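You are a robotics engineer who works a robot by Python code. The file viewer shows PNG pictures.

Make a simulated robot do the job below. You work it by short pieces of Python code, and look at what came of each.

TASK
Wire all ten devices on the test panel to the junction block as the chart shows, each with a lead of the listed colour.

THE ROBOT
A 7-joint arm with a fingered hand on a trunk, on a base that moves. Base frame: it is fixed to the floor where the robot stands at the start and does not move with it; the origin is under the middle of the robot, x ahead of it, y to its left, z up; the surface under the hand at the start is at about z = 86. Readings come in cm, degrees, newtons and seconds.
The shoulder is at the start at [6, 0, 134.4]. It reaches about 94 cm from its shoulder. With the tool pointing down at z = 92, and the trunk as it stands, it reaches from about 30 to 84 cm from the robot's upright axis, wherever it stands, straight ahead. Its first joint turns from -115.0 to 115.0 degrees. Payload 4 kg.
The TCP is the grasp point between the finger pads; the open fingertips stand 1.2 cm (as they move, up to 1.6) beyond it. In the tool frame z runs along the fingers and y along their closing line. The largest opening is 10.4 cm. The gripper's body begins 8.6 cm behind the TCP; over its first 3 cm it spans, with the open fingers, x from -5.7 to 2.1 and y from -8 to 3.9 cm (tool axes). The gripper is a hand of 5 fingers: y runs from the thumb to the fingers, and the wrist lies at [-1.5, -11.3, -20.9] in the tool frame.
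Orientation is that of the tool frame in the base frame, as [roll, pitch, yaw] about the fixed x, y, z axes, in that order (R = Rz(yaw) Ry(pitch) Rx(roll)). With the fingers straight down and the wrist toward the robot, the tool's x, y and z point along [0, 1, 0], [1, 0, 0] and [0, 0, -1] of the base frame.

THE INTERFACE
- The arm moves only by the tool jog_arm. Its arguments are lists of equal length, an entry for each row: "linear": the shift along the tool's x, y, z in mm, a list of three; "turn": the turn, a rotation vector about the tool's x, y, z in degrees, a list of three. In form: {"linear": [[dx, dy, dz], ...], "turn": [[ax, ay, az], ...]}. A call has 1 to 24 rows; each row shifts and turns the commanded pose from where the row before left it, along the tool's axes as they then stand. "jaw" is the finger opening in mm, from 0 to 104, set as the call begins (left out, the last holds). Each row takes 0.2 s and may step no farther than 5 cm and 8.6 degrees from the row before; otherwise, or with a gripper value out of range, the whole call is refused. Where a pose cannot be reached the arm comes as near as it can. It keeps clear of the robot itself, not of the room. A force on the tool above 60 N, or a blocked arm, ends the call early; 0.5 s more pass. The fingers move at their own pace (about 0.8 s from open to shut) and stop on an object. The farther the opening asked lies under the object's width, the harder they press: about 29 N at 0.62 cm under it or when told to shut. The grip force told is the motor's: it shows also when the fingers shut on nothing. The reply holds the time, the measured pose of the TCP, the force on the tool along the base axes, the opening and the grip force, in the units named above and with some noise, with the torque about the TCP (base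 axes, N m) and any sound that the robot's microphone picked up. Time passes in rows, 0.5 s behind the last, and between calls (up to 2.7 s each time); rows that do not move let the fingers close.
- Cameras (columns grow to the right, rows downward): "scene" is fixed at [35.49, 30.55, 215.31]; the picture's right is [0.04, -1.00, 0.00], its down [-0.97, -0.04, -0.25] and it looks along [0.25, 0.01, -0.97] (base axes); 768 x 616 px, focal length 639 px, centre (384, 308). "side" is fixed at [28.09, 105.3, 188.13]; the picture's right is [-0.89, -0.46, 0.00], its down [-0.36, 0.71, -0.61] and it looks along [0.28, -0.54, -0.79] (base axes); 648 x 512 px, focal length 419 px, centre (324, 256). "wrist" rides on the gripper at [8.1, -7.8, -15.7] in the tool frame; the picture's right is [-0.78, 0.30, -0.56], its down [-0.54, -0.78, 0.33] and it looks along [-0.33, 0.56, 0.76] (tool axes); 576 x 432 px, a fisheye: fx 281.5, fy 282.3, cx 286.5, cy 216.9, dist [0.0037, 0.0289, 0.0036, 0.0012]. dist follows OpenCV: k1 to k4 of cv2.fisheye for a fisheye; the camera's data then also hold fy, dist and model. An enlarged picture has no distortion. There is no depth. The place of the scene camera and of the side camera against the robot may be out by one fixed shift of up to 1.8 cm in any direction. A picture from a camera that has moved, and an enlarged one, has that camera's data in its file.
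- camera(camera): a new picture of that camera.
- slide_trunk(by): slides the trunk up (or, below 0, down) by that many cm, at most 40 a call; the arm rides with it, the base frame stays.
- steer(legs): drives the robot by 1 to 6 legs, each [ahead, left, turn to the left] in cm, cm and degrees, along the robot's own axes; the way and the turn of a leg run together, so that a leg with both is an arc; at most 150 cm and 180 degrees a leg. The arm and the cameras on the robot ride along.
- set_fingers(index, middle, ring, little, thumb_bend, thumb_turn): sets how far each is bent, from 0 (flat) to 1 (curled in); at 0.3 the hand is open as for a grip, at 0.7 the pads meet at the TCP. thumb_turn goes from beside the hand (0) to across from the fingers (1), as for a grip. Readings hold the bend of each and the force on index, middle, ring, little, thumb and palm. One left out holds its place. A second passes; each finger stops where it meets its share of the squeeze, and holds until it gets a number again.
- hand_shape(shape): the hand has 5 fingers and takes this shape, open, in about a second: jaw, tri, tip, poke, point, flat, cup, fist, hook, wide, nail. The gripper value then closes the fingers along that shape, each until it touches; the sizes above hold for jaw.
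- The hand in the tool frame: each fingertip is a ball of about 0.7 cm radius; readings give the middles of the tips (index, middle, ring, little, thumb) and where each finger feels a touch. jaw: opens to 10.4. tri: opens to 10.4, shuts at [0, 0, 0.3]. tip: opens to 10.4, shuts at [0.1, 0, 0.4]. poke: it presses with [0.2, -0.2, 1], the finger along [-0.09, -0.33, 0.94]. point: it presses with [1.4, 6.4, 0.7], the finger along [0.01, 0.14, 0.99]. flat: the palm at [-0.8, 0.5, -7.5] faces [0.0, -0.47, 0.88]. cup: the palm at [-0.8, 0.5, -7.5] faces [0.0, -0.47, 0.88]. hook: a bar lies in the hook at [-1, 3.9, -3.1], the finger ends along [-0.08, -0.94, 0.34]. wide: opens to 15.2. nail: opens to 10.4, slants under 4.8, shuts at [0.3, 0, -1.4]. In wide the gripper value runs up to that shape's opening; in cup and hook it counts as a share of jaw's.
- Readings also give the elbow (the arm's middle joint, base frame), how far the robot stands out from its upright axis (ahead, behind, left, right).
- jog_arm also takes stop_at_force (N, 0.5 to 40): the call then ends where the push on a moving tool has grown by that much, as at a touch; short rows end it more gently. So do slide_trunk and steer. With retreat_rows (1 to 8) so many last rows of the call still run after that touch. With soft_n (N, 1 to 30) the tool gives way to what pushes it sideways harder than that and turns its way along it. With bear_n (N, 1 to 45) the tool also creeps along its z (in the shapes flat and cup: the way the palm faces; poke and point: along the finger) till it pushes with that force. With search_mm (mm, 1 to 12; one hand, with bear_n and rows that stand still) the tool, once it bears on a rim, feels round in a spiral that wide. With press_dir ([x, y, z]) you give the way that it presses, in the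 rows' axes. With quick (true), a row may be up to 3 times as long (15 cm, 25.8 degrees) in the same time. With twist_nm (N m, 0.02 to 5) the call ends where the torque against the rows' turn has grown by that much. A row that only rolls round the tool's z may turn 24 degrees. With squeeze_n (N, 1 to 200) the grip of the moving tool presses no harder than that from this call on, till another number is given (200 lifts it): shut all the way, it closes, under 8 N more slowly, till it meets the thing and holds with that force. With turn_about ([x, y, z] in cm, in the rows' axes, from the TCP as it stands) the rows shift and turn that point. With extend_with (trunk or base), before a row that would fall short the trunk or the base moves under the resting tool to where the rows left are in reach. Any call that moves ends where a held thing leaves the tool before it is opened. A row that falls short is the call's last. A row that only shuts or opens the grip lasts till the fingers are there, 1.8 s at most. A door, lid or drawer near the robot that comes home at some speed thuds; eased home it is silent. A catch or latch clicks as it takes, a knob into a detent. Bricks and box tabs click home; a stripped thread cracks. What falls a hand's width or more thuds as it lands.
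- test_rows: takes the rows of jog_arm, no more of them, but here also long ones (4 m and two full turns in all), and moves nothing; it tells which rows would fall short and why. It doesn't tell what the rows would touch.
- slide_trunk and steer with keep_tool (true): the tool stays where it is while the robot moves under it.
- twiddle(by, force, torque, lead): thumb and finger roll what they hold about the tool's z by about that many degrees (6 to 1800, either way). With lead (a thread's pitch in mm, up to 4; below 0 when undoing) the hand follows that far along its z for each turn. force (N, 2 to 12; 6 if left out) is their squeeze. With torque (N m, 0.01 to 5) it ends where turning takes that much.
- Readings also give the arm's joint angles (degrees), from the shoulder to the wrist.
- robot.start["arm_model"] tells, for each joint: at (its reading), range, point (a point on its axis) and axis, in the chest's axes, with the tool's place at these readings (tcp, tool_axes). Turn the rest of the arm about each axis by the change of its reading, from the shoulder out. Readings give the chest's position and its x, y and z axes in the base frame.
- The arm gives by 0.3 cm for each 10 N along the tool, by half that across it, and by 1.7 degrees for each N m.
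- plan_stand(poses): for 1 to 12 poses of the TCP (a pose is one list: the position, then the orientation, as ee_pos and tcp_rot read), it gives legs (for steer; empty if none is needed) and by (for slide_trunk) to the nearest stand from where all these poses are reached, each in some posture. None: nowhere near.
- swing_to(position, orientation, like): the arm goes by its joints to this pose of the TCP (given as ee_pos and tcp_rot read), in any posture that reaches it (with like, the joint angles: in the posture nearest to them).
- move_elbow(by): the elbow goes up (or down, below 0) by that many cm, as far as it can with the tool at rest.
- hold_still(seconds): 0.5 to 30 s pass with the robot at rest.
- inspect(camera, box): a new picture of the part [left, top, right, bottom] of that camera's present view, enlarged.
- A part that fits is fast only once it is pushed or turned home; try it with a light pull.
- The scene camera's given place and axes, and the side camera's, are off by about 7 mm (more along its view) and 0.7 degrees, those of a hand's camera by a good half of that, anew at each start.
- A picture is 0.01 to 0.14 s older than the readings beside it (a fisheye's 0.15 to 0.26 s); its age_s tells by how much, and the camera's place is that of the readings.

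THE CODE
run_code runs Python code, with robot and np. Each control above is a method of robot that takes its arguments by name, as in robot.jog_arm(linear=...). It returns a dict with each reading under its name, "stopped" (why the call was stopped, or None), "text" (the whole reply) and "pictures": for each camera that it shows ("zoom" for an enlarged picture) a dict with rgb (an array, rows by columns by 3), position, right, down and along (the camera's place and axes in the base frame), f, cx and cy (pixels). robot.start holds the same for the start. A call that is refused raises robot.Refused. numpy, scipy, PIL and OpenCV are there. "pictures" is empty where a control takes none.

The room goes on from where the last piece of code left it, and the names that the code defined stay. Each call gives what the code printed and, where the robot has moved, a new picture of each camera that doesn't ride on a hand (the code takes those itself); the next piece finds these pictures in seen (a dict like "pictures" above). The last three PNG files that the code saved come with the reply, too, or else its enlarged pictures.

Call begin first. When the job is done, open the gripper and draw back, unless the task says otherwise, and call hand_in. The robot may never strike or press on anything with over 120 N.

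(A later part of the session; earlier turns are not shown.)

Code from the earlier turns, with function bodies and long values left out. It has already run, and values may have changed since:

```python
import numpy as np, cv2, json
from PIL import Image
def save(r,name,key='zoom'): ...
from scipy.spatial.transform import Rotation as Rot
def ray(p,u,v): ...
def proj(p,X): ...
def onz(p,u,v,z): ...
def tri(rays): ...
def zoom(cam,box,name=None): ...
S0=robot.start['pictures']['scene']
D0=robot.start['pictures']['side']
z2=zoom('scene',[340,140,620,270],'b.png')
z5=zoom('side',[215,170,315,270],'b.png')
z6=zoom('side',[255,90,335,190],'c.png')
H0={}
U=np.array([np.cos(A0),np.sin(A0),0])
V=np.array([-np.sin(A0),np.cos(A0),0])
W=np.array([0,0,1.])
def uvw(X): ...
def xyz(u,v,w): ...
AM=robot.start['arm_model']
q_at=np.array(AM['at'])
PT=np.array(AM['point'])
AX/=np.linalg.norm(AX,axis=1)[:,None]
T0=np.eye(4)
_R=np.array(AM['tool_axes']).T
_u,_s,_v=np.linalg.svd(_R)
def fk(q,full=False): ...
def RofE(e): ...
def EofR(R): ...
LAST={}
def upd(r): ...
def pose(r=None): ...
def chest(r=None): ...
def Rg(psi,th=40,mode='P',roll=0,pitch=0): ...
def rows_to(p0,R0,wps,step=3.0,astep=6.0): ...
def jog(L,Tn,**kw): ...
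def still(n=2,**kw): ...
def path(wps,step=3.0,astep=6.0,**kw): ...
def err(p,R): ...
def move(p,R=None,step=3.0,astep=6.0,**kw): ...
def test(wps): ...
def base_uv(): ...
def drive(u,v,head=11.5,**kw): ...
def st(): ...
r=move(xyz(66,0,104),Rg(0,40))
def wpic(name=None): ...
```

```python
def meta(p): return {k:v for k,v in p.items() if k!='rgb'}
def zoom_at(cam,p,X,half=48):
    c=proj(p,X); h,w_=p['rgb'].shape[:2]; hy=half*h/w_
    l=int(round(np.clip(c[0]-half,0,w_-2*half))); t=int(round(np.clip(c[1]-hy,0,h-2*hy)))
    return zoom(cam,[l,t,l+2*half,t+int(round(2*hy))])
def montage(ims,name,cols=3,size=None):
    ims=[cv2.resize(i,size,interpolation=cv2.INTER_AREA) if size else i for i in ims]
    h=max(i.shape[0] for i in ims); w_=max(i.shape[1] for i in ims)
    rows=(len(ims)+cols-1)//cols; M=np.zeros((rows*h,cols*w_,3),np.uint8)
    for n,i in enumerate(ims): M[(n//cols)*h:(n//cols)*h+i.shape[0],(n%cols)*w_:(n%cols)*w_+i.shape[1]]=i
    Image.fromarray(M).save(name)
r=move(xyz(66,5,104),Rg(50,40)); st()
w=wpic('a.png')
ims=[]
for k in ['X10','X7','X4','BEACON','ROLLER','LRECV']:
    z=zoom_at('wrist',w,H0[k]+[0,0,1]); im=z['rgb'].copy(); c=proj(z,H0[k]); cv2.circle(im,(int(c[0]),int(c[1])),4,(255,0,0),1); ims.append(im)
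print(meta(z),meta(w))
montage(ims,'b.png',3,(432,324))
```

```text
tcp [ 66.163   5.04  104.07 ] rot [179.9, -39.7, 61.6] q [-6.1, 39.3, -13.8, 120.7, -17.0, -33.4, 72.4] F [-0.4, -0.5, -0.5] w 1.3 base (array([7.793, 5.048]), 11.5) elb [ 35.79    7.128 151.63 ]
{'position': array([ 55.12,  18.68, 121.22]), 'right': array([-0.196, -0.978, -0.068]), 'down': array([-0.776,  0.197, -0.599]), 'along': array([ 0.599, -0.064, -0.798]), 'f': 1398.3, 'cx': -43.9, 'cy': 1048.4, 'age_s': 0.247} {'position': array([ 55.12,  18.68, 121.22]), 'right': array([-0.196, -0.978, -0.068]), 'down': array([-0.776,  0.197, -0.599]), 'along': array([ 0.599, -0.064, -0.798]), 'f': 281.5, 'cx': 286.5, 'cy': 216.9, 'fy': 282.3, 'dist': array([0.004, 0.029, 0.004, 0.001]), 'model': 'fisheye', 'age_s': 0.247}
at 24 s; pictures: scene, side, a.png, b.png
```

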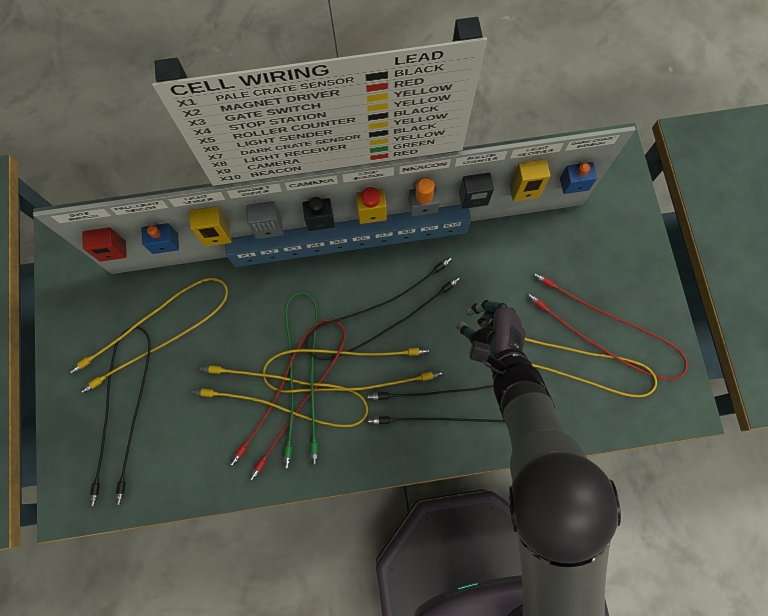

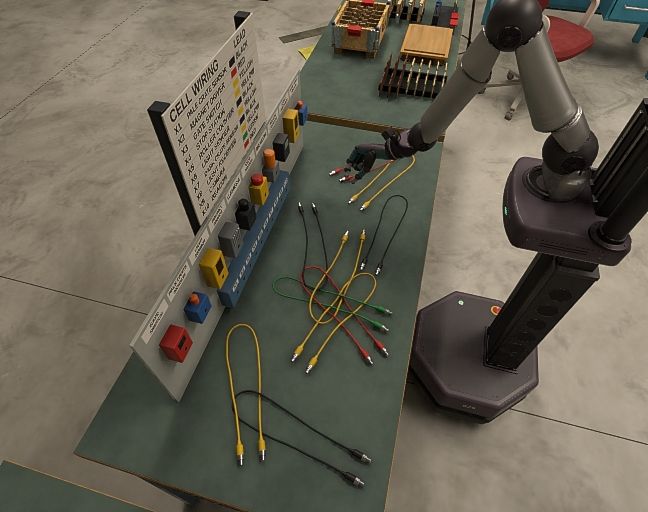

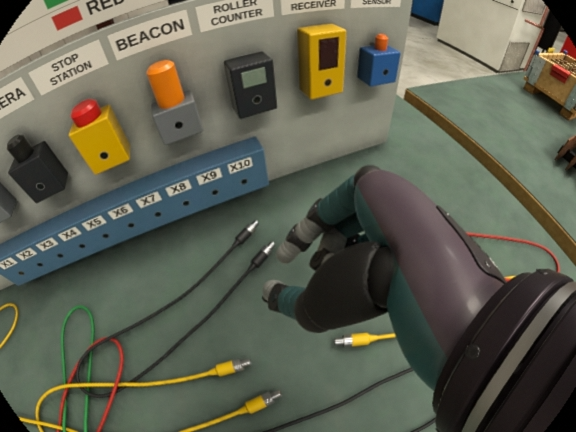

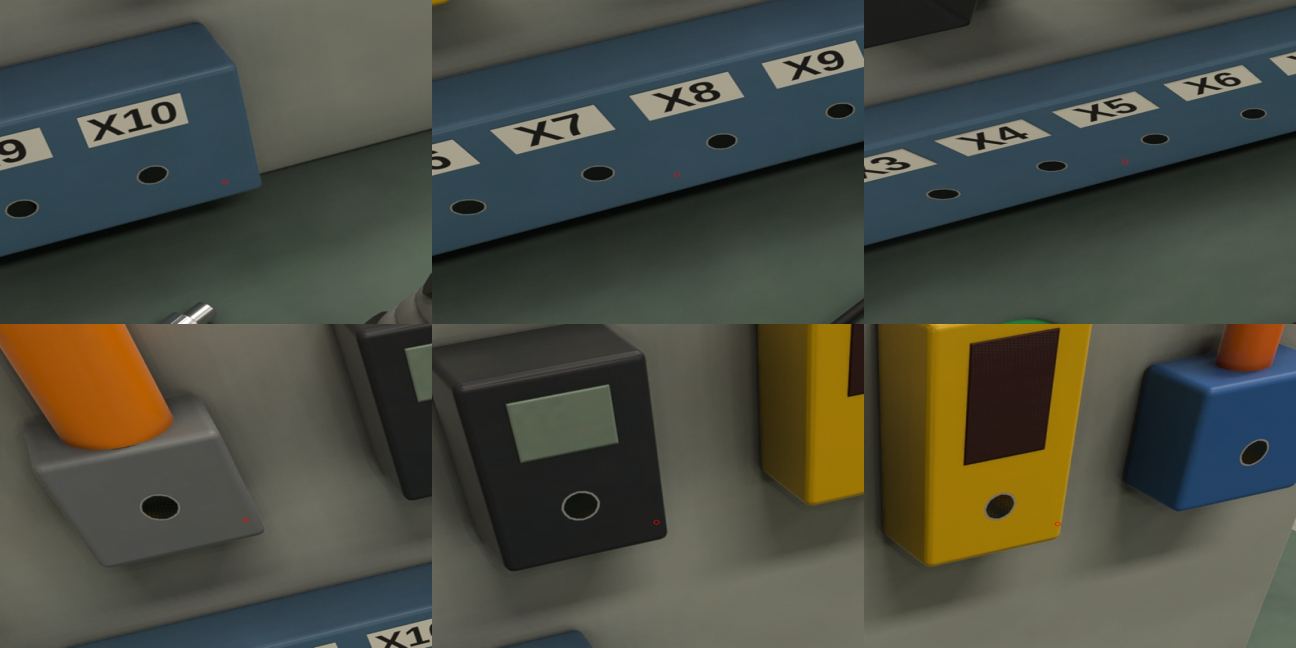

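```python
def projN(p,X):
    d=X-p['position']; x,y,z=d@p['right'],d@p['down'],d@p['along']
    return p['cx']+p['f']*x/z,p['cy']+p.get('fy',p['f'])*y/z
def rectify(z,C,e1,e2,half,res):
    n=int(round(half/res)); g=np.arange(-n,n+1)*res
    X=C+g[None,:,None]*e1+g[:,None,None]*e2
    mu,mv=projN(z,X)
    return cv2.remap(z['rgb'],mu.astype(np.float32),mv.astype(np.float32),cv2.INTER_LINEAR),n
RES=0.02
_g=np.arange(-38,39)*RES; _r=np.hypot(_g[None],_g[:,None])
def find_hole(z,C,half=2.0):
    im,n=rectify(z,C,-V,-W,half+0.8,RES); g=np.log(im.max(axis=2).astype(np.float32)+15)
    best=None
    for r0 in (0.47,0.52):
        T=np.where(_r<r0,-1.,np.where(_r<r0+0.09,1.,0.3)).astype(np.float32); T=cv2.GaussianBlur(T,(0,0),1.5)
        m=cv2.matchTemplate(g,T,cv2.TM_CCOEFF_NORMED); _,s,_,loc=cv2.minMaxLoc(m)
        if best is None or s>best[0]: best=(s,loc,r0)
    s,loc,r0=best
    X=C+(loc[0]+38-n)*RES*(-V)+(loc[1]+38-n)*RES*(-W)
    return X,s,im,(loc[0]+38,loc[1]+38),r0
HG={k:xyz(88.1,uvw(H0[k])[1]+2.6,H0[k][2]+0.6) for k in H0}
OBS=[]
def camR(p): return np.array([p['right'],p['down'],p['along']]).T
def observe(cam,keys,G,half=1.8,thr=0.6,show=None,tag=None):
    p=robot.camera(camera=cam)['pictures'][cam]; ims=[]; out=[]
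    for k in keys:
        c=proj(p,G[k]); h,w_=p['rgb'].shape[:2]
        if not(25<c[0]<w_-25 and 25<c[1]<h-25): continue
        if cam=='wrist' and np.hypot(c[0]-286,c[1]-217)>270: continue
        z=zoom_at(cam,p,G[k],48 if cam=='wrist' else (64 if cam=='scene' else 54))
        X,s,im,loc,r0=find_hole(z,G[k],half)
        im=im.copy(); cv2.circle(im,loc,3,(255,0,0),-1); cv2.putText(im,f'{k} {s:.2f}',(3,20),0,0.6,(255,255,255),2); ims.append(im)
        if s>thr:
            d=camR(z).T@(X-z['position']); d/=np.linalg.norm(d)
            OBS.append(dict(cam=cam,k=k,pos=np.array(z['position']),R=camR(z),d=d,s=s,tag=tag)); out.append((k,round(s,2),np.round(uvw(X)-uvw(G[k]),2)[1:].tolist()))
    if show: montage(ims,show,7,(160,160))
    return out
print(observe('wrist',list(H0),HG,show='a.png',tag=0))
print(observe('scene',list(H0),H0,half=0.8,show='b.png'))
print(observe('side',list(H0),H0,half=1.2,show='c.png'))
```

```text
[('X2', 0.95, [0.1, 0.64]), ('X3', 0.96, [0.02, 0.76]), ('CAMERA', 0.7, [-0.28, 0.64]), ('STOP', 0.95, [-0.4, 0.68]), ('X4', 0.96, [-0.08, 0.72]), ('X5', 0.96, [-0.18, 0.72]), ('X6', 0.96, [-0.18, 0.86]), ('X7', 0.96, [-0.2, 0.88]), ('X8', 0.96, [-0.3, 0.72]), ('X9', 0.95, [-0.16, 0.98]), ('X10', 0.95, [-0.16, 1.06]), ('BEACON', 0.95, [-0.44, 0.7]), ('ROLLER', 0.7, [-0.38, 0.72]), ('LRECV', 0.94, [-0.24, 0.8]), ('DARK', 0.94, [0.06, 0.92])]
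[('GATE', 0.96, [0.16, -0.66]), ('PALE', 0.95, [0.18, -0.76]), ('LSEND', 0.95, [0.14, -0.82]), ('X1', 0.82, [0.06, -0.84]), ('X2', 0.73, [0.04, -0.84]), ('X3', 0.61, [0.06, -0.84]), ('MAGNET', 0.96, [0.06, -0.82]), ('STOP', 0.79, [-0.1, -0.84])]
[('GATE', 0.95, [0.22, 0.64]), ('PALE', 0.95, [0.3, 0.66]), ('LSEND', 0.94, [0.38, 0.7]), ('X1', 0.96, [0.44, 0.92]), ('X2', 0.96, [0.52, 0.96]), ('X3', 0.96, [0.54, 0.98]), ('MAGNET', 0.97, [0.52, 0.8]), ('STOP', 0.93, [0.72, 0.92]), ('X4', 0.95, [0.62, 1.0]), ('X5', 0.95, [0.7, 1.06]), ('X6', 0.95, [0.74, 1.1]), ('X7', 0.96, [0.86, 1.2]), ('X8', 0.94, [0.96, 1.16]), ('X9', 0.95, [0.98, 1.2]), ('X10', 0.94, [1.02, 1.24]), ('BEACON', 0.96, [0.88, 0.94]), ('LRECV', 0.92, [1.18, 1.02]), ('DARK', 0.68, [1.24, 1.1])]
at 24 s; pictures: a.png, b.png, c.png
```

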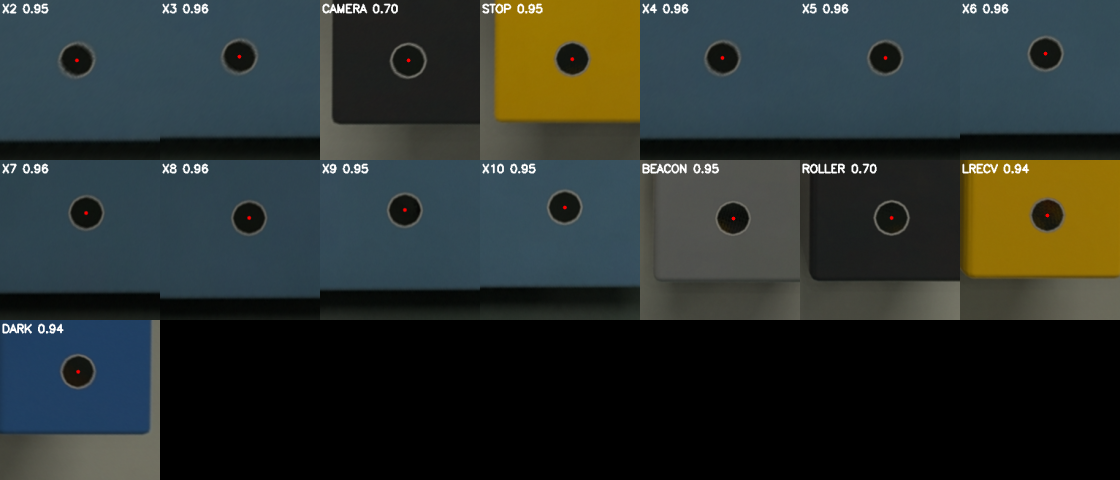

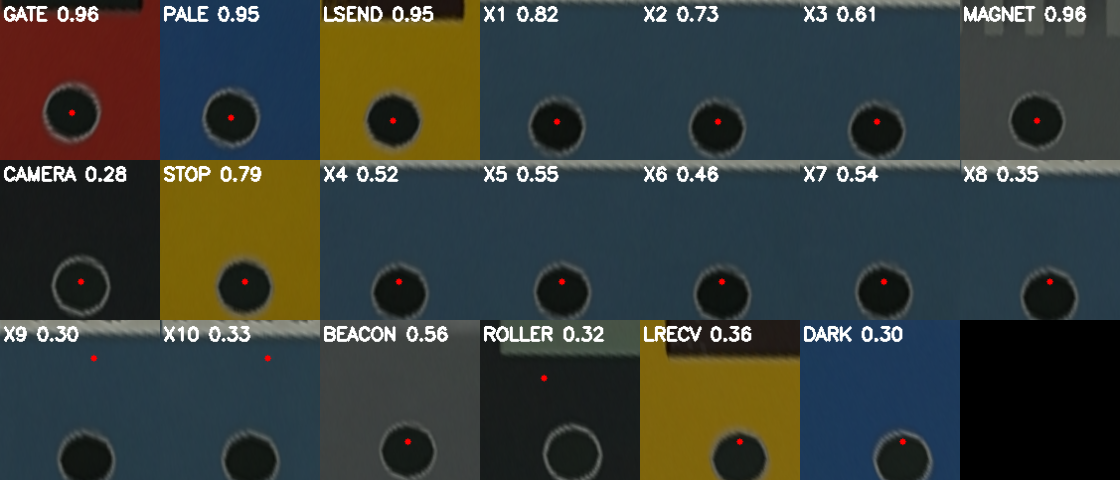

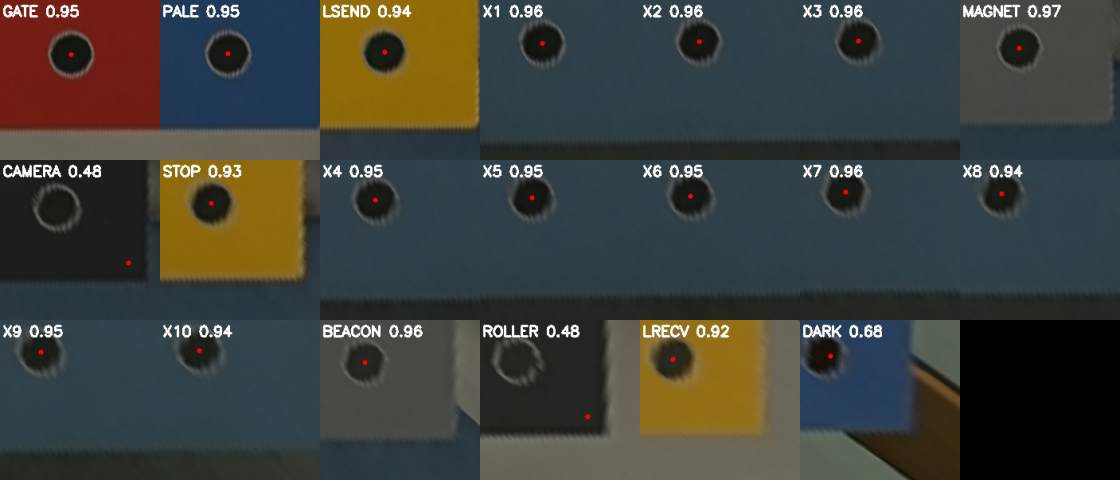

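```python
OBS[:]=[o for o in OBS if o['cam']=='wrist']
print(len(observe('scene',list(H0),{k:H0[k]-W*1.0 for k in H0},half=0.8,thr=0.58)))
print(len(observe('side',list(H0),{k:H0[k]+W*1.0+V*0.7 for k in H0},half=1.0,thr=0.7)))
HG={k:HG[k]+W*0.75-V*0.2 for k in HG}
views=[((72,5,100),Rg(20,40)),((76,10,96),Rg(0,40)),((74,25,102),Rg(10,55)),((70,25,100),Rg(60,20)),((70,30,98),Rg(90,40)),((68,10,100),Rg(90,0)),((70,-10,104),Rg(60,45)),((68,-15,100),Rg(100,10))]
for i,(p,R) in enumerate(views):
    r=move(xyz(*p),R); still(2); st()
    print(observe('wrist',list(H0),HG,half=1.4,thr=0.65,tag=i+1))
```

```text
18
18
tcp [ 71.855   5.127 100.   ] rot [180.0, -40.1, 31.3] q [-36.8, 57.3, -35.5, 106.7, 41.1, -17.2, 66.1] F [0.2, 0.2, 0.1] w 1.3 base (array([7.793, 5.048]), 11.5) elb [ 37.209  22.279 143.39 ]
[('X5', 0.95, [-0.48, 0.02]), ('X6', 0.96, [-0.44, 0.12]), ('X7', 0.95, [-0.44, 0.12]), ('X8', 0.96, [-0.52, -0.06]), ('X9', 0.96, [-0.38, 0.14]), ('X10', 0.96, [-0.4, 0.2]), ('BEACON', 0.96, [-0.62, -0.1]), ('ROLLER', 0.7, [-0.62, -0.1]), ('LRECV', 0.95, [-0.62, -0.04]), ('DARK', 0.96, [-0.48, 0.04])]
tcp [76.064 10.016 96.05 ] rot [-179.6, -40.1, 11.4] q [-61.5, 99.0, -77.4, 84.0, 60.4, 32.9, 103.3] F [-0.3, 0.1, 0.4] w 1.3 base (array([7.793, 5.048]), 11.5) elb [ 30.121  35.14  119.4  ]
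[('X6', 0.95, [-0.62, 0.12]), ('X7', 0.96, [-0.62, 0.14]), ('X8', 0.96, [-0.7, -0.04]), ('X9', 0.93, [-0.58, 0.16]), ('X10', 0.95, [-0.6, 0.24]), ('BEACON', 0.96, [-0.84, -0.06]), ('LRECV', 0.95, [-0.96, 0.02])]
tcp [ 73.889  24.909 101.96 ] rot [179.2, -54.9, 22.1] q [-80.1, 103.0, -84.5, 88.0, 58.9, 30.8, 117.9] F [0.8, -0.3, 0.0] w 1.3 base (array([7.793, 5.048]), 11.5) elb [ 19.868  38.369 116.19 ]
[('X2', 0.96, [-0.7, -0.3]), ('X3', 0.96, [-0.74, -0.22]), ('MAGNET', 0.97, [-0.82, -0.34]), ('CAMERA', 0.67, [-1.0, -0.38]), ('STOP', 0.95, [-1.14, -0.34]), ('X4', 0.96, [-0.82, -0.32]), ('X5', 0.96, [-0.88, -0.32]), ('X6', 0.96, [-0.88, -0.24]), ('X7', 0.96, [-0.9, -0.2]), ('X8', 0.96, [-1.0, -0.4]), ('X9', 0.95, [-0.9, -0.2]), ('X10', 0.96, [-0.9, -0.12]), ('BEACON', 0.97, [-1.18, -0.36]), ('ROLLER', 0.77, [-1.22, -0.36]), ('LRECV', 0.95, [-1.24, -0.3]), ('DARK', 0.93, [-1.12, -0.22])]
tcp [70.207 25.015 99.96 ] rot [-179.7, -20.2, 71.5] q [-46.6, 52.5, -31.6, 97.4, 28.0, 0.3, 42.7] F [0.6, 0.0, 0.2] w 1.3 base (array([7.793, 5.048]), 11.5) elb [ 32.912  24.837 145.33 ]
[('X1', 0.95, [-0.86, 0.2]), ('X2', 0.96, [-0.86, 0.14]), ('X3', 0.96, [-0.86, 0.22]), ('MAGNET', 0.96, [-0.98, 0.02]), ('CAMERA', 0.68, [-1.1, -0.06]), ('STOP', 0.95, [-1.18, -0.04]), ('X4', 0.96, [-0.9, 0.1]), ('X5', 0.96, [-0.94, 0.08]), ('X6', 0.96, [-0.92, 0.14]), ('X7', 0.96, [-0.92, 0.14]), ('X8', 0.96, [-1.0, -0.06]), ('X9', 0.95, [-0.9, 0.12]), ('X10', 0.96, [-0.92, 0.16]), ('BEACON', 0.97, [-1.2, -0.08]), ('ROLLER', 0.76, [-1.22, -0.12]), ('LRECV', 0.94, [-1.28, -0.1]), ('DARK', 0.91, [-1.18, -0.02])]
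tcp [69.951 30.18  98.16 ] rot [180.0, -39.7, 101.6] q [10.0, 61.4, 31.7, 95.4, -24.2, -15.4, 35.3] F [0.5, 1.3, 0.6] w 1.3 base (array([7.793, 5.048]), 11.5) elb [ 43.911  -0.403 141.01 ]
[('GATE', 0.94, [-0.7, 0.0]), ('PALE', 0.96, [-0.82, -0.12]), ('LSEND', 0.95, [-0.96, -0.24]), ('X1', 0.97, [-0.86, -0.26]), ('X2', 0.97, [-0.92, -0.32]), ('X3', 0.97, [-0.94, -0.24]), ('MAGNET', 0.97, [-1.1, -0.32]), ('CAMERA', 0.71, [-1.22, -0.36]), ('STOP', 0.95, [-1.32, -0.38]), ('X4', 0.97, [-1.02, -0.34]), ('X7', 0.97, [-1.1, -0.32]), ('X8', 0.97, [-1.2, -0.52]), ('X9', 0.96, [-1.1, -0.32]), ('X10', 0.96, [-1.14, -0.26])]
tcp [67.926  9.794 99.68 ] rot [-180.0, -0.2, 101.5] q [-10.6, 42.8, -7.6, 104.5, -17.2, -4.2, 24.5] F [0.7, -0.8, -0.1] w 1.3 base (array([7.793, 5.048]), 11.5) elb [ 37.242   9.302 149.91 ]
[('X3', 0.96, [-0.7, 0.14]), ('X4', 0.96, [-0.74, 0.04]), ('X5', 0.96, [-0.78, -0.02]), ('X6', 0.96, [-0.76, 0.06]), ('X7', 0.96, [-0.76, 0.04]), ('X8', 0.96, [-0.84, -0.16]), ('X9', 0.96, [-0.72, 0.04]), ('X10', 0.96, [-0.76, 0.08]), ('BEACON', 0.96, [-0.98, -0.14]), ('LRECV', 0.95, [-1.0, -0.16]), ('DARK', 0.94, [-0.9, -0.1])]
tcp [ 69.842  -9.832 104.18 ] rot [-179.8, -45.1, 71.4] q [69.2, 64.9, 53.4, 100.4, -45.7, -3.3, 39.3] F [0.6, -0.5, 1.1] w 1.3 base (array([7.793, 5.048]), 11.5) elb [ 25.156 -24.824 139.26 ]
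[('X3', 0.95, [-0.18, 0.3]), ('STOP', 0.95, [-0.36, 0.0]), ('X4', 0.96, [-0.2, 0.18]), ('X5', 0.95, [-0.22, 0.12]), ('X6', 0.96, [-0.16, 0.22]), ('X7', 0.95, [-0.14, 0.16]), ('X8', 0.95, [-0.22, -0.02]), ('X9', 0.96, [-0.06, 0.16]), ('X10', 0.95, [-0.08, 0.18]), ('BEACON', 0.93, [-0.34, -0.06]), ('LRECV', 0.95, [-0.28, -0.12]), ('DARK', 0.96, [-0.14, -0.06])]
tcp [ 67.935 -15.291  99.71 ] rot [179.9, -9.8, 111.3] q [70.9, 77.4, 68.6, 85.5, -60.5, 33.6, -6.3] F [0.4, 0.3, 0.0] w 1.3 base (array([7.793, 5.048]), 11.5) elb [ 24.931 -27.584 132.12 ]
[('X6', 0.95, [-0.22, 0.16]), ('X7', 0.96, [-0.22, 0.14]), ('X8', 0.96, [-0.3, -0.06]), ('X9', 0.96, [-0.16, 0.12]), ('X10', 0.94, [-0.2, 0.16]), ('LRECV', 0.95, [-0.42, -0.06]), ('DARK', 0.96, [-0.3, 0.02])]
at 45 s; pictures: scene, side, 265_zoom.png, 266_zoom.png, 267_zoom.png
```

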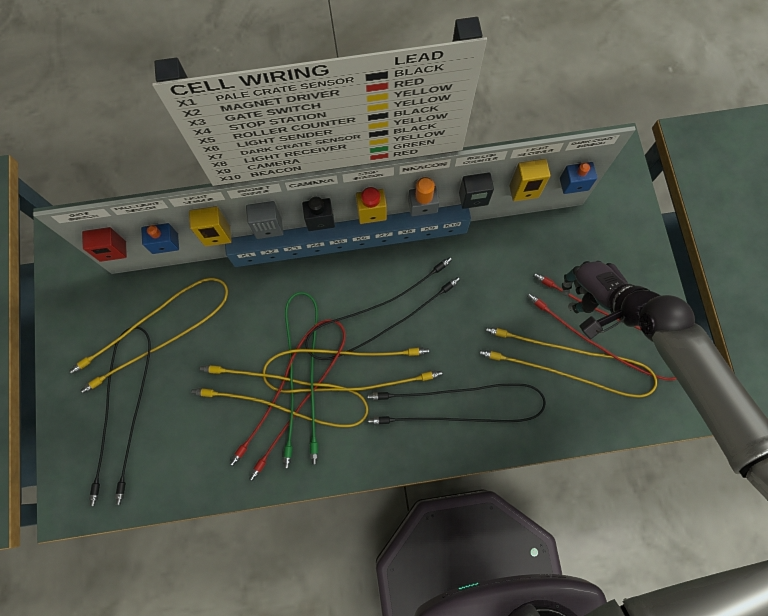

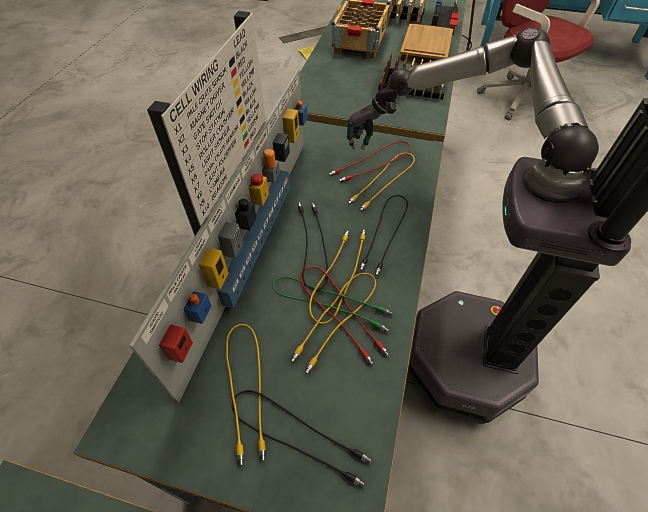

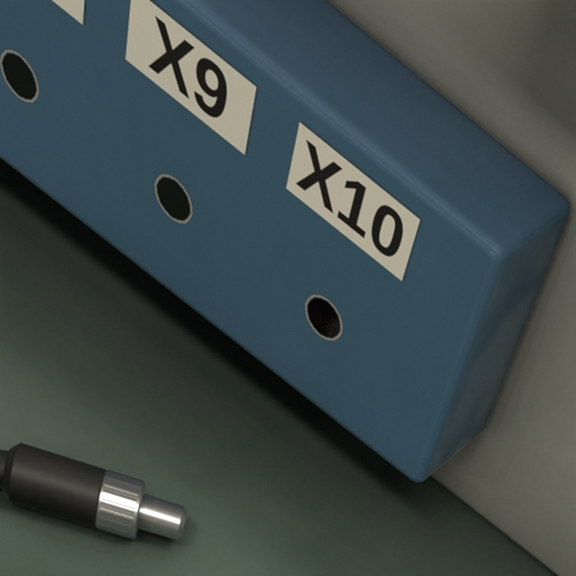

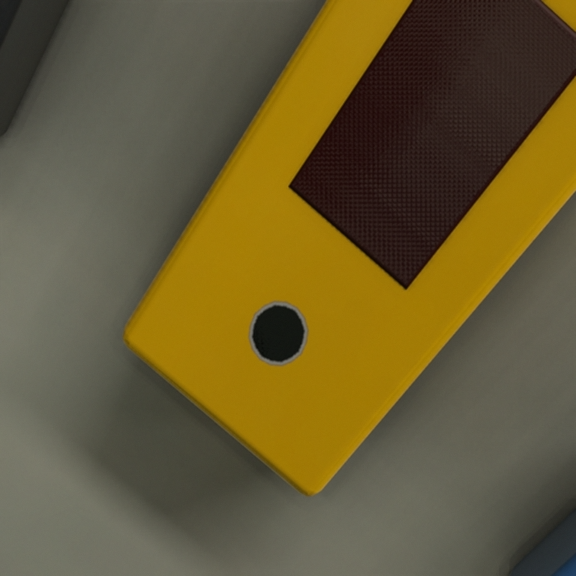

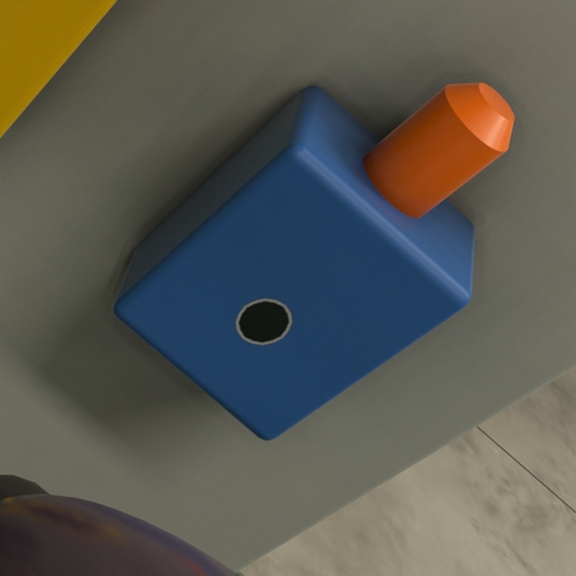

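```python
from scipy.optimize import least_squares
KEYS=list(H0); DEV=['GATE','PALE','LSEND','MAGNET','CAMERA','STOP','BEACON','ROLLER','LRECV','DARK']; XS=[f'X{i}' for i in range(1,11)]
def holes_from(h):
    ang,u0,vd,zd,sd_,vx,zx,sx,du=h
    n=np.array([np.cos(np.radians(ang)),np.sin(np.radians(ang)),0]); l=np.array([-n[1],n[0],0])
    Hh={k:n*(u0+du)+l*(vd+(4.5-i)*sd_)+W*zd for i,k in enumerate(DEV)}
    Hh.update({k:n*u0+l*(vx+(4.5-i)*sx)+W*zx for i,k in enumerate(XS)})
    return Hh
CAMS=['wrist','scene','side']
def bundle(free=False):
    tags=sorted({o['tag'] for o in OBS if o['cam']=='wrist'},key=str)
    def res(x):
        Hh=holes_from(x[18:27]); out=[]
        if free: Hh={k:Hh[k]+x[27+6*len(tags)+3*i:27+6*len(tags)+3*i+3] for i,k in enumerate(KEYS)}
        for o in OBS:
            c=x[6*CAMS.index(o['cam']):][:6].copy()
            if o['cam']=='wrist': c=c+x[27+6*tags.index(o['tag']):][:6]
            R=o['R']@Rot.from_rotvec(np.radians(c[3:])).as_matrix(); pos=o['pos']+o['R']@c[:3]
            out.append(np.cross(Hh[o['k']]-pos,R@o['d'])/0.02)
        out=list(np.concatenate(out))
        out+=list(x[:3]/0.4)+list(x[3:6]/0.4)+list(x[6:9]/1.5)+list(x[9:12]/0.7)+list(x[12:15]/1.5)+list(x[15:18]/0.7)
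        out+=list((x[27:27+6*len(tags)].reshape(-1,6)/[0.03,0.03,0.03,0.05,0.05,0.05]).ravel())
        if free: out+=list(x[27+6*len(tags):]/0.3)
        return np.array(out)
    x0=np.r_[np.zeros(18),11.5,88.1,24.5,104.2,10,24.5,91.2,4.7,0,np.zeros(6*len(tags)+(60 if free else 0))]
    s=least_squares(res,x0,loss='soft_l1',f_scale=2)
    J=s.jac; sig=np.sqrt(np.diag(np.linalg.inv(J.T@J)))
    print('rms',np.sqrt(np.mean(s.fun[:3*len(OBS)]**2))*0.02); print(s.x[:18].reshape(3,6)); print(sig[:18].reshape(3,6)); print(s.x[18:27],sig[18:27]); print(s.x[27:27+6*len(tags)].reshape(-1,6))
    if free: print(s.x[27+6*len(tags):].reshape(-1,3))
    return s.x
xb=bundle()
```

```text
rms 0.00525053143895077
[[-0.083 -0.093  0.321  0.005  0.296 -0.404]
 [-0.276  0.138  0.933  0.268 -0.539 -0.409]
 [ 0.154  0.682  0.274  0.175 -0.057  0.018]]
[[0.027 0.034 0.063 0.038 0.039 0.049]
 [0.14  0.152 0.127 0.069 0.06  0.056]
 [0.163 0.105 0.148 0.045 0.071 0.063]]
[ 11.682  87.765  23.602 104.099   9.805  23.6    91.491   4.603   0.002] [0.055 0.035 0.075 0.063 0.009 0.075 0.064 0.004 0.013]
[[ 0.081 -0.004  0.041 -0.009  0.386  0.428]
 [ 0.003 -0.007 -0.021  0.009 -0.018  0.028]
 [ 0.012  0.032 -0.034 -0.014 -0.001 -0.029]
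 [-0.102 -0.016  0.015  0.094 -0.056  0.028]
 [ 0.005  0.087  0.101 -0.166 -0.008 -0.047]
 [-0.015 -0.011 -0.018 -0.001  0.023 -0.001]
 [-0.019  0.007 -0.006 -0.007 -0.024 -0.016]
 [ 0.015 -0.012 -0.039 -0.003 -0.033 -0.083]
 [ 0.    -0.047  0.006  0.047  0.014 -0.007]]
at 45 s; pictures: none, as the robot has not moved
```

```python
OBS[:]=[o for o in OBS if not(o['cam']=='wrist' and o['tag']==0)]
xb=bundle()
CAL={c:xb[6*i:6*i+6] for i,c in enumerate(CAMS)}
HOLE=holes_from(xb[18:27])
A0=np.radians(xb[18]); U=np.array([np.cos(A0),np.sin(A0),0]); V=np.array([-np.sin(A0),np.cos(A0),0])
for k in KEYS: print(k,uvw(HOLE[k]))
def fix(p,cam):
    if p.get('fixed'): return p
    c=CAL[cam]; R=camR(p); R2=R@Rot.from_rotvec(np.radians(c[3:])).as_matrix()
    q=dict(p); q['position']=np.array(p['position'])+R@c[:3]; q['right'],q['down'],q['along']=R2.T; q['fixed']=True; q['cam']=cam
    return q
def pic(cam,name=None):
    p=fix(robot.camera(camera=cam)['pictures'][cam],cam)
    if name: Image.fromarray(p['rgb']).save(name)
    return p
def zm(cam,box,name=None): return fix(zoom(cam,box,name),cam)
def zat(cam,X,half=None,name=None,p=None):
    p=p or (pic(cam) if cam=='wrist' else FIXED[cam])
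    half=half or {'wrist':48,'scene':64,'side':54}[cam]
    z=fix(zoom_at(cam,p,X,half),cam)
    if name: Image.fromarray(z['rgb']).save(name)
    return z
FIXED={'scene':fix(S0,'scene'),'side':fix(D0,'side')}
print(tri([ray(fix(z2,'scene'),303,456),ray(fix(z5,'side'),499,168)]))
print(tri([ray(fix(z2,'scene'),326,510),ray(fix(z5,'side'),570,172)]))
print(tri([ray(fix(z2,'scene'),533,500),ray(fix(z6,'side'),500,434)]))
print(tri([ray(fix(z2,'scene'),517,555),ray(fix(z6,'side'),551,465)]))
print('panel corner',uvw(tri([ray(fix(z2,'scene'),665,308),ray(fix(z6,'side'),366,291)])[0]))
def topview(z,u0,u1,v0,v1,h,res):
    us=np.arange(u1,u0,-res); vs=np.arange(v1,v0,-res)
    X=us[:,None,None]*U+vs[None,:,None]*V+W*h
    mu,mv=projN(z,X)
    im=cv2.remap(z['rgb'],mu.astype(np.float32),mv.astype(np.float32),cv2.INTER_LINEAR)
    ok=(mu>=0)&(mv>=0)&(mu<z['rgb'].shape[1]-1)&(mv<z['rgb'].shape[0]-1)
    return im,ok
c=onz(FIXED['scene'],382,408,86.7)
za=zat('scene',c,name='a.png'); zb=zat('side',c,name='b.png')
```

```text
rms 0.00535133620805074
[[-0.084 -0.076  0.349 -0.     0.271 -0.437]
 [-0.262  0.13   0.948  0.261 -0.541 -0.427]
 [ 0.169  0.7    0.285  0.172 -0.062 -0.001]]
[[0.027 0.035 0.064 0.039 0.04  0.05 ]
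 [0.141 0.156 0.127 0.071 0.06  0.056]
 [0.164 0.106 0.149 0.045 0.072 0.064]]
[ 11.699  87.775  23.573 104.054   9.808  23.57   91.443   4.604   0.004] [0.056 0.036 0.076 0.064 0.009 0.076 0.066 0.004 0.014]
[[ 0.011 -0.01  -0.011  0.01  -0.001  0.041]
 [ 0.019  0.03  -0.023 -0.014  0.011 -0.021]
 [-0.082 -0.015  0.018  0.089 -0.04   0.043]
 [ 0.007  0.089  0.106 -0.166  0.005 -0.034]
 [-0.004 -0.004 -0.017 -0.009  0.036  0.019]
 [-0.02   0.005 -0.002 -0.007 -0.022 -0.006]
 [ 0.033 -0.015 -0.033 -0.002 -0.011 -0.064]
 [ 0.006 -0.048  0.013  0.044  0.026  0.01 ]]
GATE [ 87.779  67.707 104.054]
PALE [ 87.779  57.899 104.054]
LSEND [ 87.779  48.091 104.054]
X1 [87.775 44.288 91.443]
X2 [87.775 39.684 91.443]
X3 [87.775 35.08  91.443]
MAGNET [ 87.779  38.284 104.054]
CAMERA [ 87.779  28.476 104.054]
STOP [ 87.779  18.669 104.054]
X4 [87.775 30.476 91.443]
X5 [87.775 25.872 91.443]
X6 [87.775 21.269 91.443]
X7 [87.775 16.665 91.443]
X8 [87.775 12.061 91.443]
X9 [87.775  7.457 91.443]
X10 [87.775  2.853 91.443]
BEACON [ 87.779   8.861 104.054]
ROLLER [ 87.779  -0.946 104.054]
LRECV [ 87.779 -10.754 104.054]
DARK [ 87.779 -20.562 104.054]
(array([80.972, 20.08 , 86.987]), [np.float64(0.04714556797791006), np.float64(0.04714556797790975)])
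(array([76.71 , 18.212, 86.909]), [np.float64(0.020077482127879562), np.float64(0.020077482127878084)])
(array([78.468,  2.394, 86.481]), [np.float64(0.05669489629133834), np.float64(0.056694896291359716)])
(array([73.96 ,  3.635, 86.481]), [np.float64(0.004155133695311901), np.float64(0.0041551336953202025)])
panel corner [ 91.601 -27.601  85.406]
at 45 s; pictures: a.png, b.png
```

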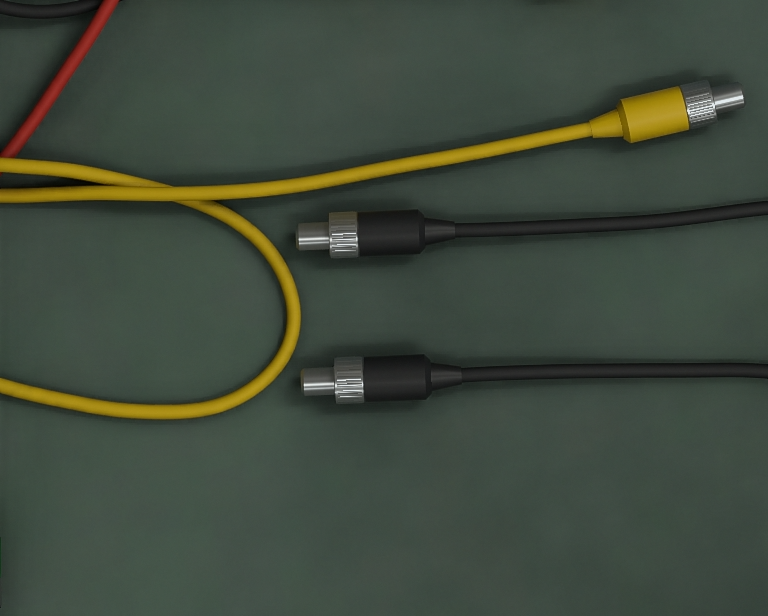

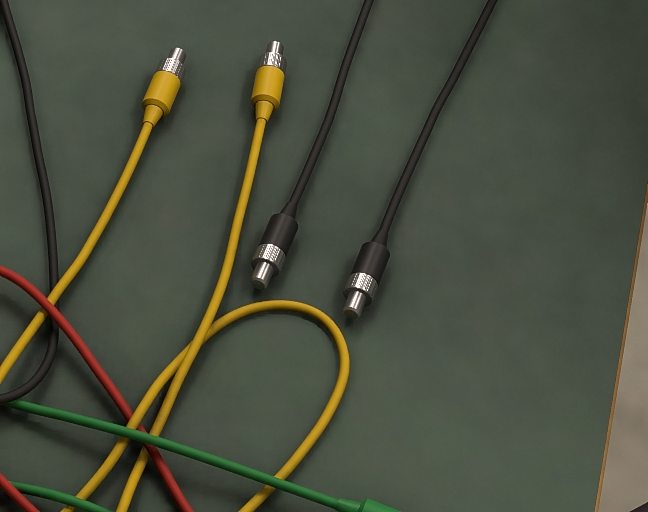

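```python
def tmap(name='map.png',u0=36,u1=94,v0=-45,v1=92,res=0.1,h=86.3,cam='scene',grid=10,tile=256):
    F=FIXED[cam]; cs=np.array([proj(F,xyz(u,v,h)) for u in (u0,u1) for v in (v0,v1)])
    Hh,Ww=F['rgb'].shape[:2]
    l,t=np.maximum(cs.min(0),0); rr,b=np.minimum(cs.max(0),[Ww,Hh]); th=int(tile*Hh/Ww)
    out=None
    for x in np.arange(l,rr,tile-6):
        for y in np.arange(t,b,th-6):
            x0=int(min(x,Ww-tile)); y0=int(min(y,Hh-th))
            z=zm(cam,[x0,y0,x0+tile,y0+th]); im,ok=topview(z,u0,u1,v0,v1,h,res)
            if out is None: out=np.zeros_like(im)
            out[ok]=im[ok]
    out=np.clip((out/255.)**0.8*275,0,255).astype(np.uint8)
    raw=out.copy()
    for u in range(int(np.ceil(u0/grid)*grid),int(u1)+1,grid):
        y=int(round((u1-u)/res)); cv2.putText(out,str(u),(2,y+4),0,0.45,(255,255,255),1)
        for v in range(int(np.ceil(v0/grid)*grid),int(v1)+1,grid):
            x=int(round((v1-v)/res)); cv2.drawMarker(out,(x,y),(255,255,255),cv2.MARKER_CROSS,5,1)
    for v in range(int(np.ceil(v0/grid)*grid),int(v1)+1,grid):
        x=int(round((v1-v)/res)); cv2.putText(out,str(v),(x-10,out.shape[0]-4),0,0.45,(255,255,255),1)
    if name: Image.fromarray(out).save(name)
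    return raw
r=move(xyz(46,-14,104),Rg(90,0)); st()
m=tmap()
```

```text
tcp [ 46.168 -13.962 104.07 ] rot [179.8, 0.0, 101.9] q [89.4, 35.0, 51.7, 130.9, -75.9, -0.9, 26.0] F [0.2, -0.4, 0.4] w 1.3 base (array([7.81 , 5.021]), 11.5) elb [ 14.048 -15.307 153.18 ]
at 47 s; pictures: scene, side, map.png
```

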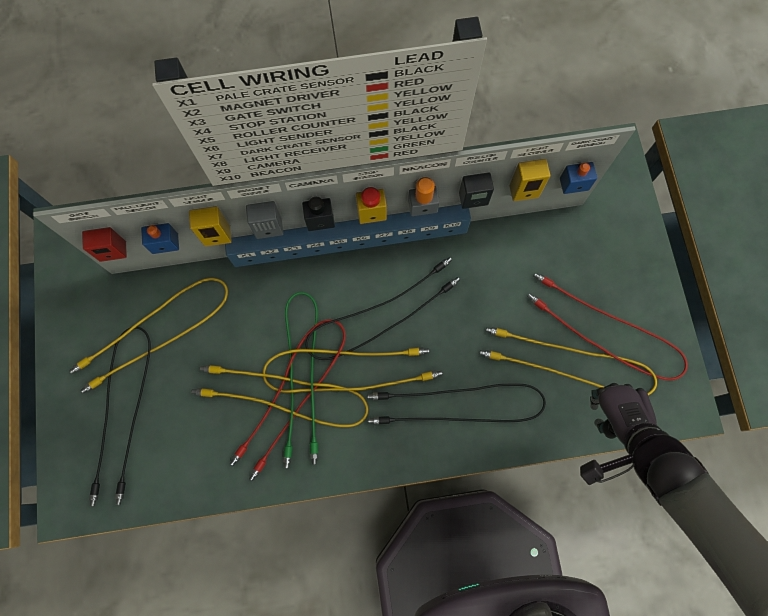

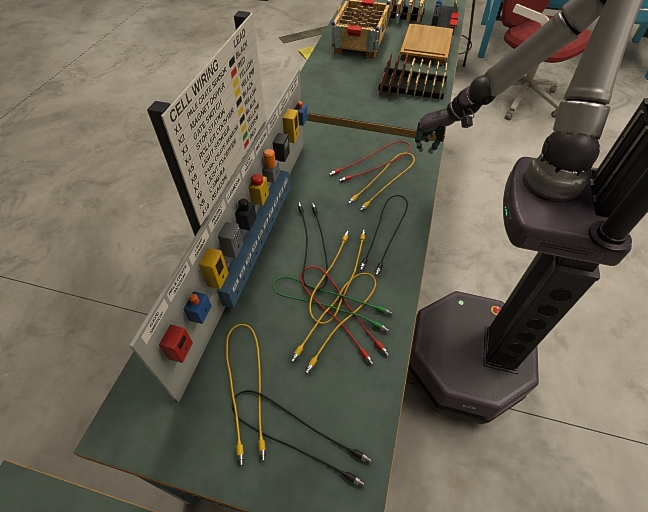

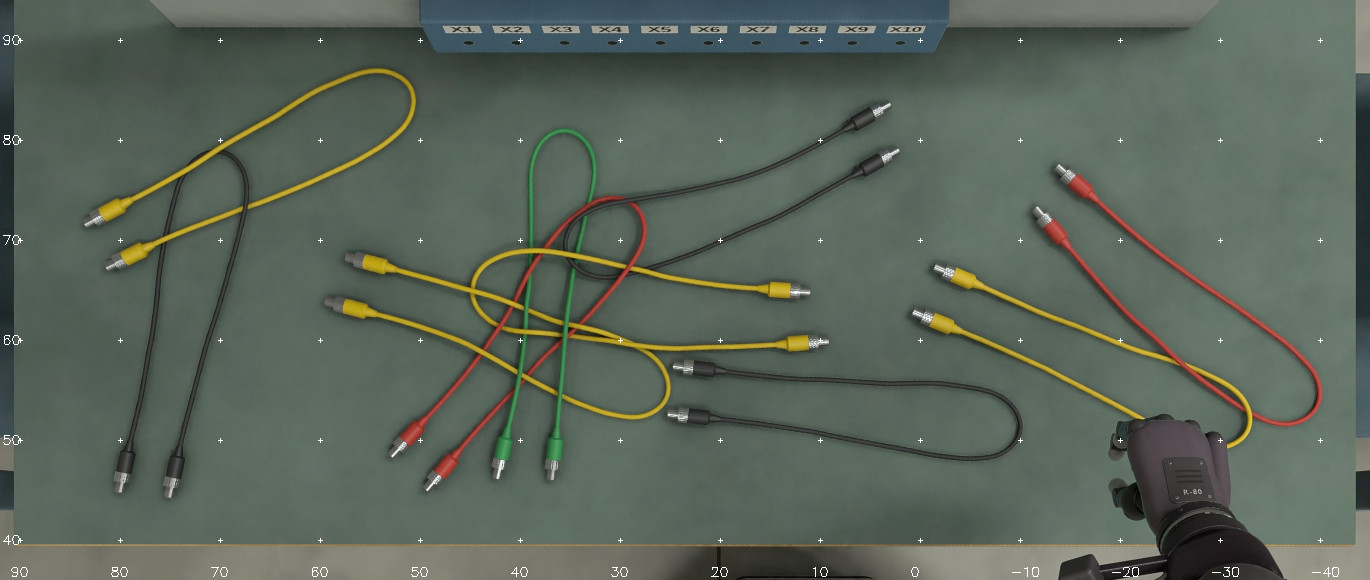

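```python
def tips():
    p,R=pose(); return np.array([uvw(p+R@np.array(t)) for t in LAST['fingertips']])
r=still(3,jaw=28); print(r['fingertips'],r['gripper_width'])
for th in (0,40,50):
    move(xyz(45,-13,90),Rg(90,th)); 
    r=move(xyz(45,-13,85.5),Rg(90,th),step=0.2,stop_at_force=2.0)
    r=still(3); st(); print(th,tips()[[0,4]],r['finger forces'],r.get('mean force'),[l for l in r['text'].split('\n') if 'touch' in l])
    if th==50:
        zat('side',pose()[0],name='a.png'); wpic('b.png')
    move(xyz(45,-13,90),Rg(90,th))
```

```text
[[-0.01, 2.1, 0.44], [-0.85, -0.35, -4.74], [-2.49, -0.73, -5.43], [-3.7, -0.79, -6.21], [-0.02, -2.19, 0.28]] 2.61
STOPPED: stopped in row 17: the force on the tool changed by as much as was asked; the commanded pose now lies on the row's line, as far along as the tool got
tcp [ 44.899 -12.892  87.21 ] rot [180.0, -0.2, 101.7] q [50.7, 58.1, 6.6, 125.9, -38.2, -36.1, -11.1] F [-0.6, -0.4, 1.2] w 2.63 base (array([7.81 , 5.021]), 11.5) elb [ 32.776 -18.419 143.31 ]
0 [[ 46.999 -12.901  86.77 ]
 [ 42.709 -12.911  86.93 ]] [0.2, 0.0, 0.1, 0.0, 0.8, 0.0] [-0.06, -0.4, 0.49] ['touch: [-, -, -, -, [0.26, -2.57, 1.28]]']
STOPPED: stopped in row 17: the force on the tool changed by as much as was asked; the commanded pose now lies on the row's line, as far along as the tool got
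tcp [ 44.975 -13.163  87.36 ] rot [179.8, -39.9, 102.2] q [70.1, 70.4, 12.9, 102.4, -117.8, -43.9, 69.7] F [-0.6, 0.4, 0.2] w 2.72 base (array([7.81 , 5.021]), 11.5) elb [ 24.965 -26.105 136.65 ]
40 [[ 47.074 -12.875  87.022]
 [ 42.735 -13.006  87.133]] [0.0, 0.1, 0.0, 0.1, 0.5, 0.1] [-0.19, -0.16, 0.58] ['touch: [-, -, -, -, [-0.64, -2.51, 1.11]]']
STOPPED: stopped in row 16: the force on the tool changed by as much as was asked; the commanded pose now lies on the row's line, as far along as the tool got
tcp [ 45.002 -12.934  87.38 ] rot [179.9, -50.1, 101.7] q [69.2, 75.2, 10.3, 95.5, -121.3, -54.6, 78.5] F [-0.4, -0.5, 0.7] w 2.75 base (array([7.81 , 5.021]), 11.5) elb [ 25.621 -26.884 133.66 ]
50 [[ 47.103 -12.606  87.092]
 [ 42.763 -12.723  87.19 ]] [0.0, 0.0, 0.0, 1.1, 0.0, 0.1] [0.59, 0.3, 1.6] ['touch: [-, -, -, [-5.1, 1.57, -3.99], -]']
at 70 s; pictures: scene, side, a.png, b.png
```

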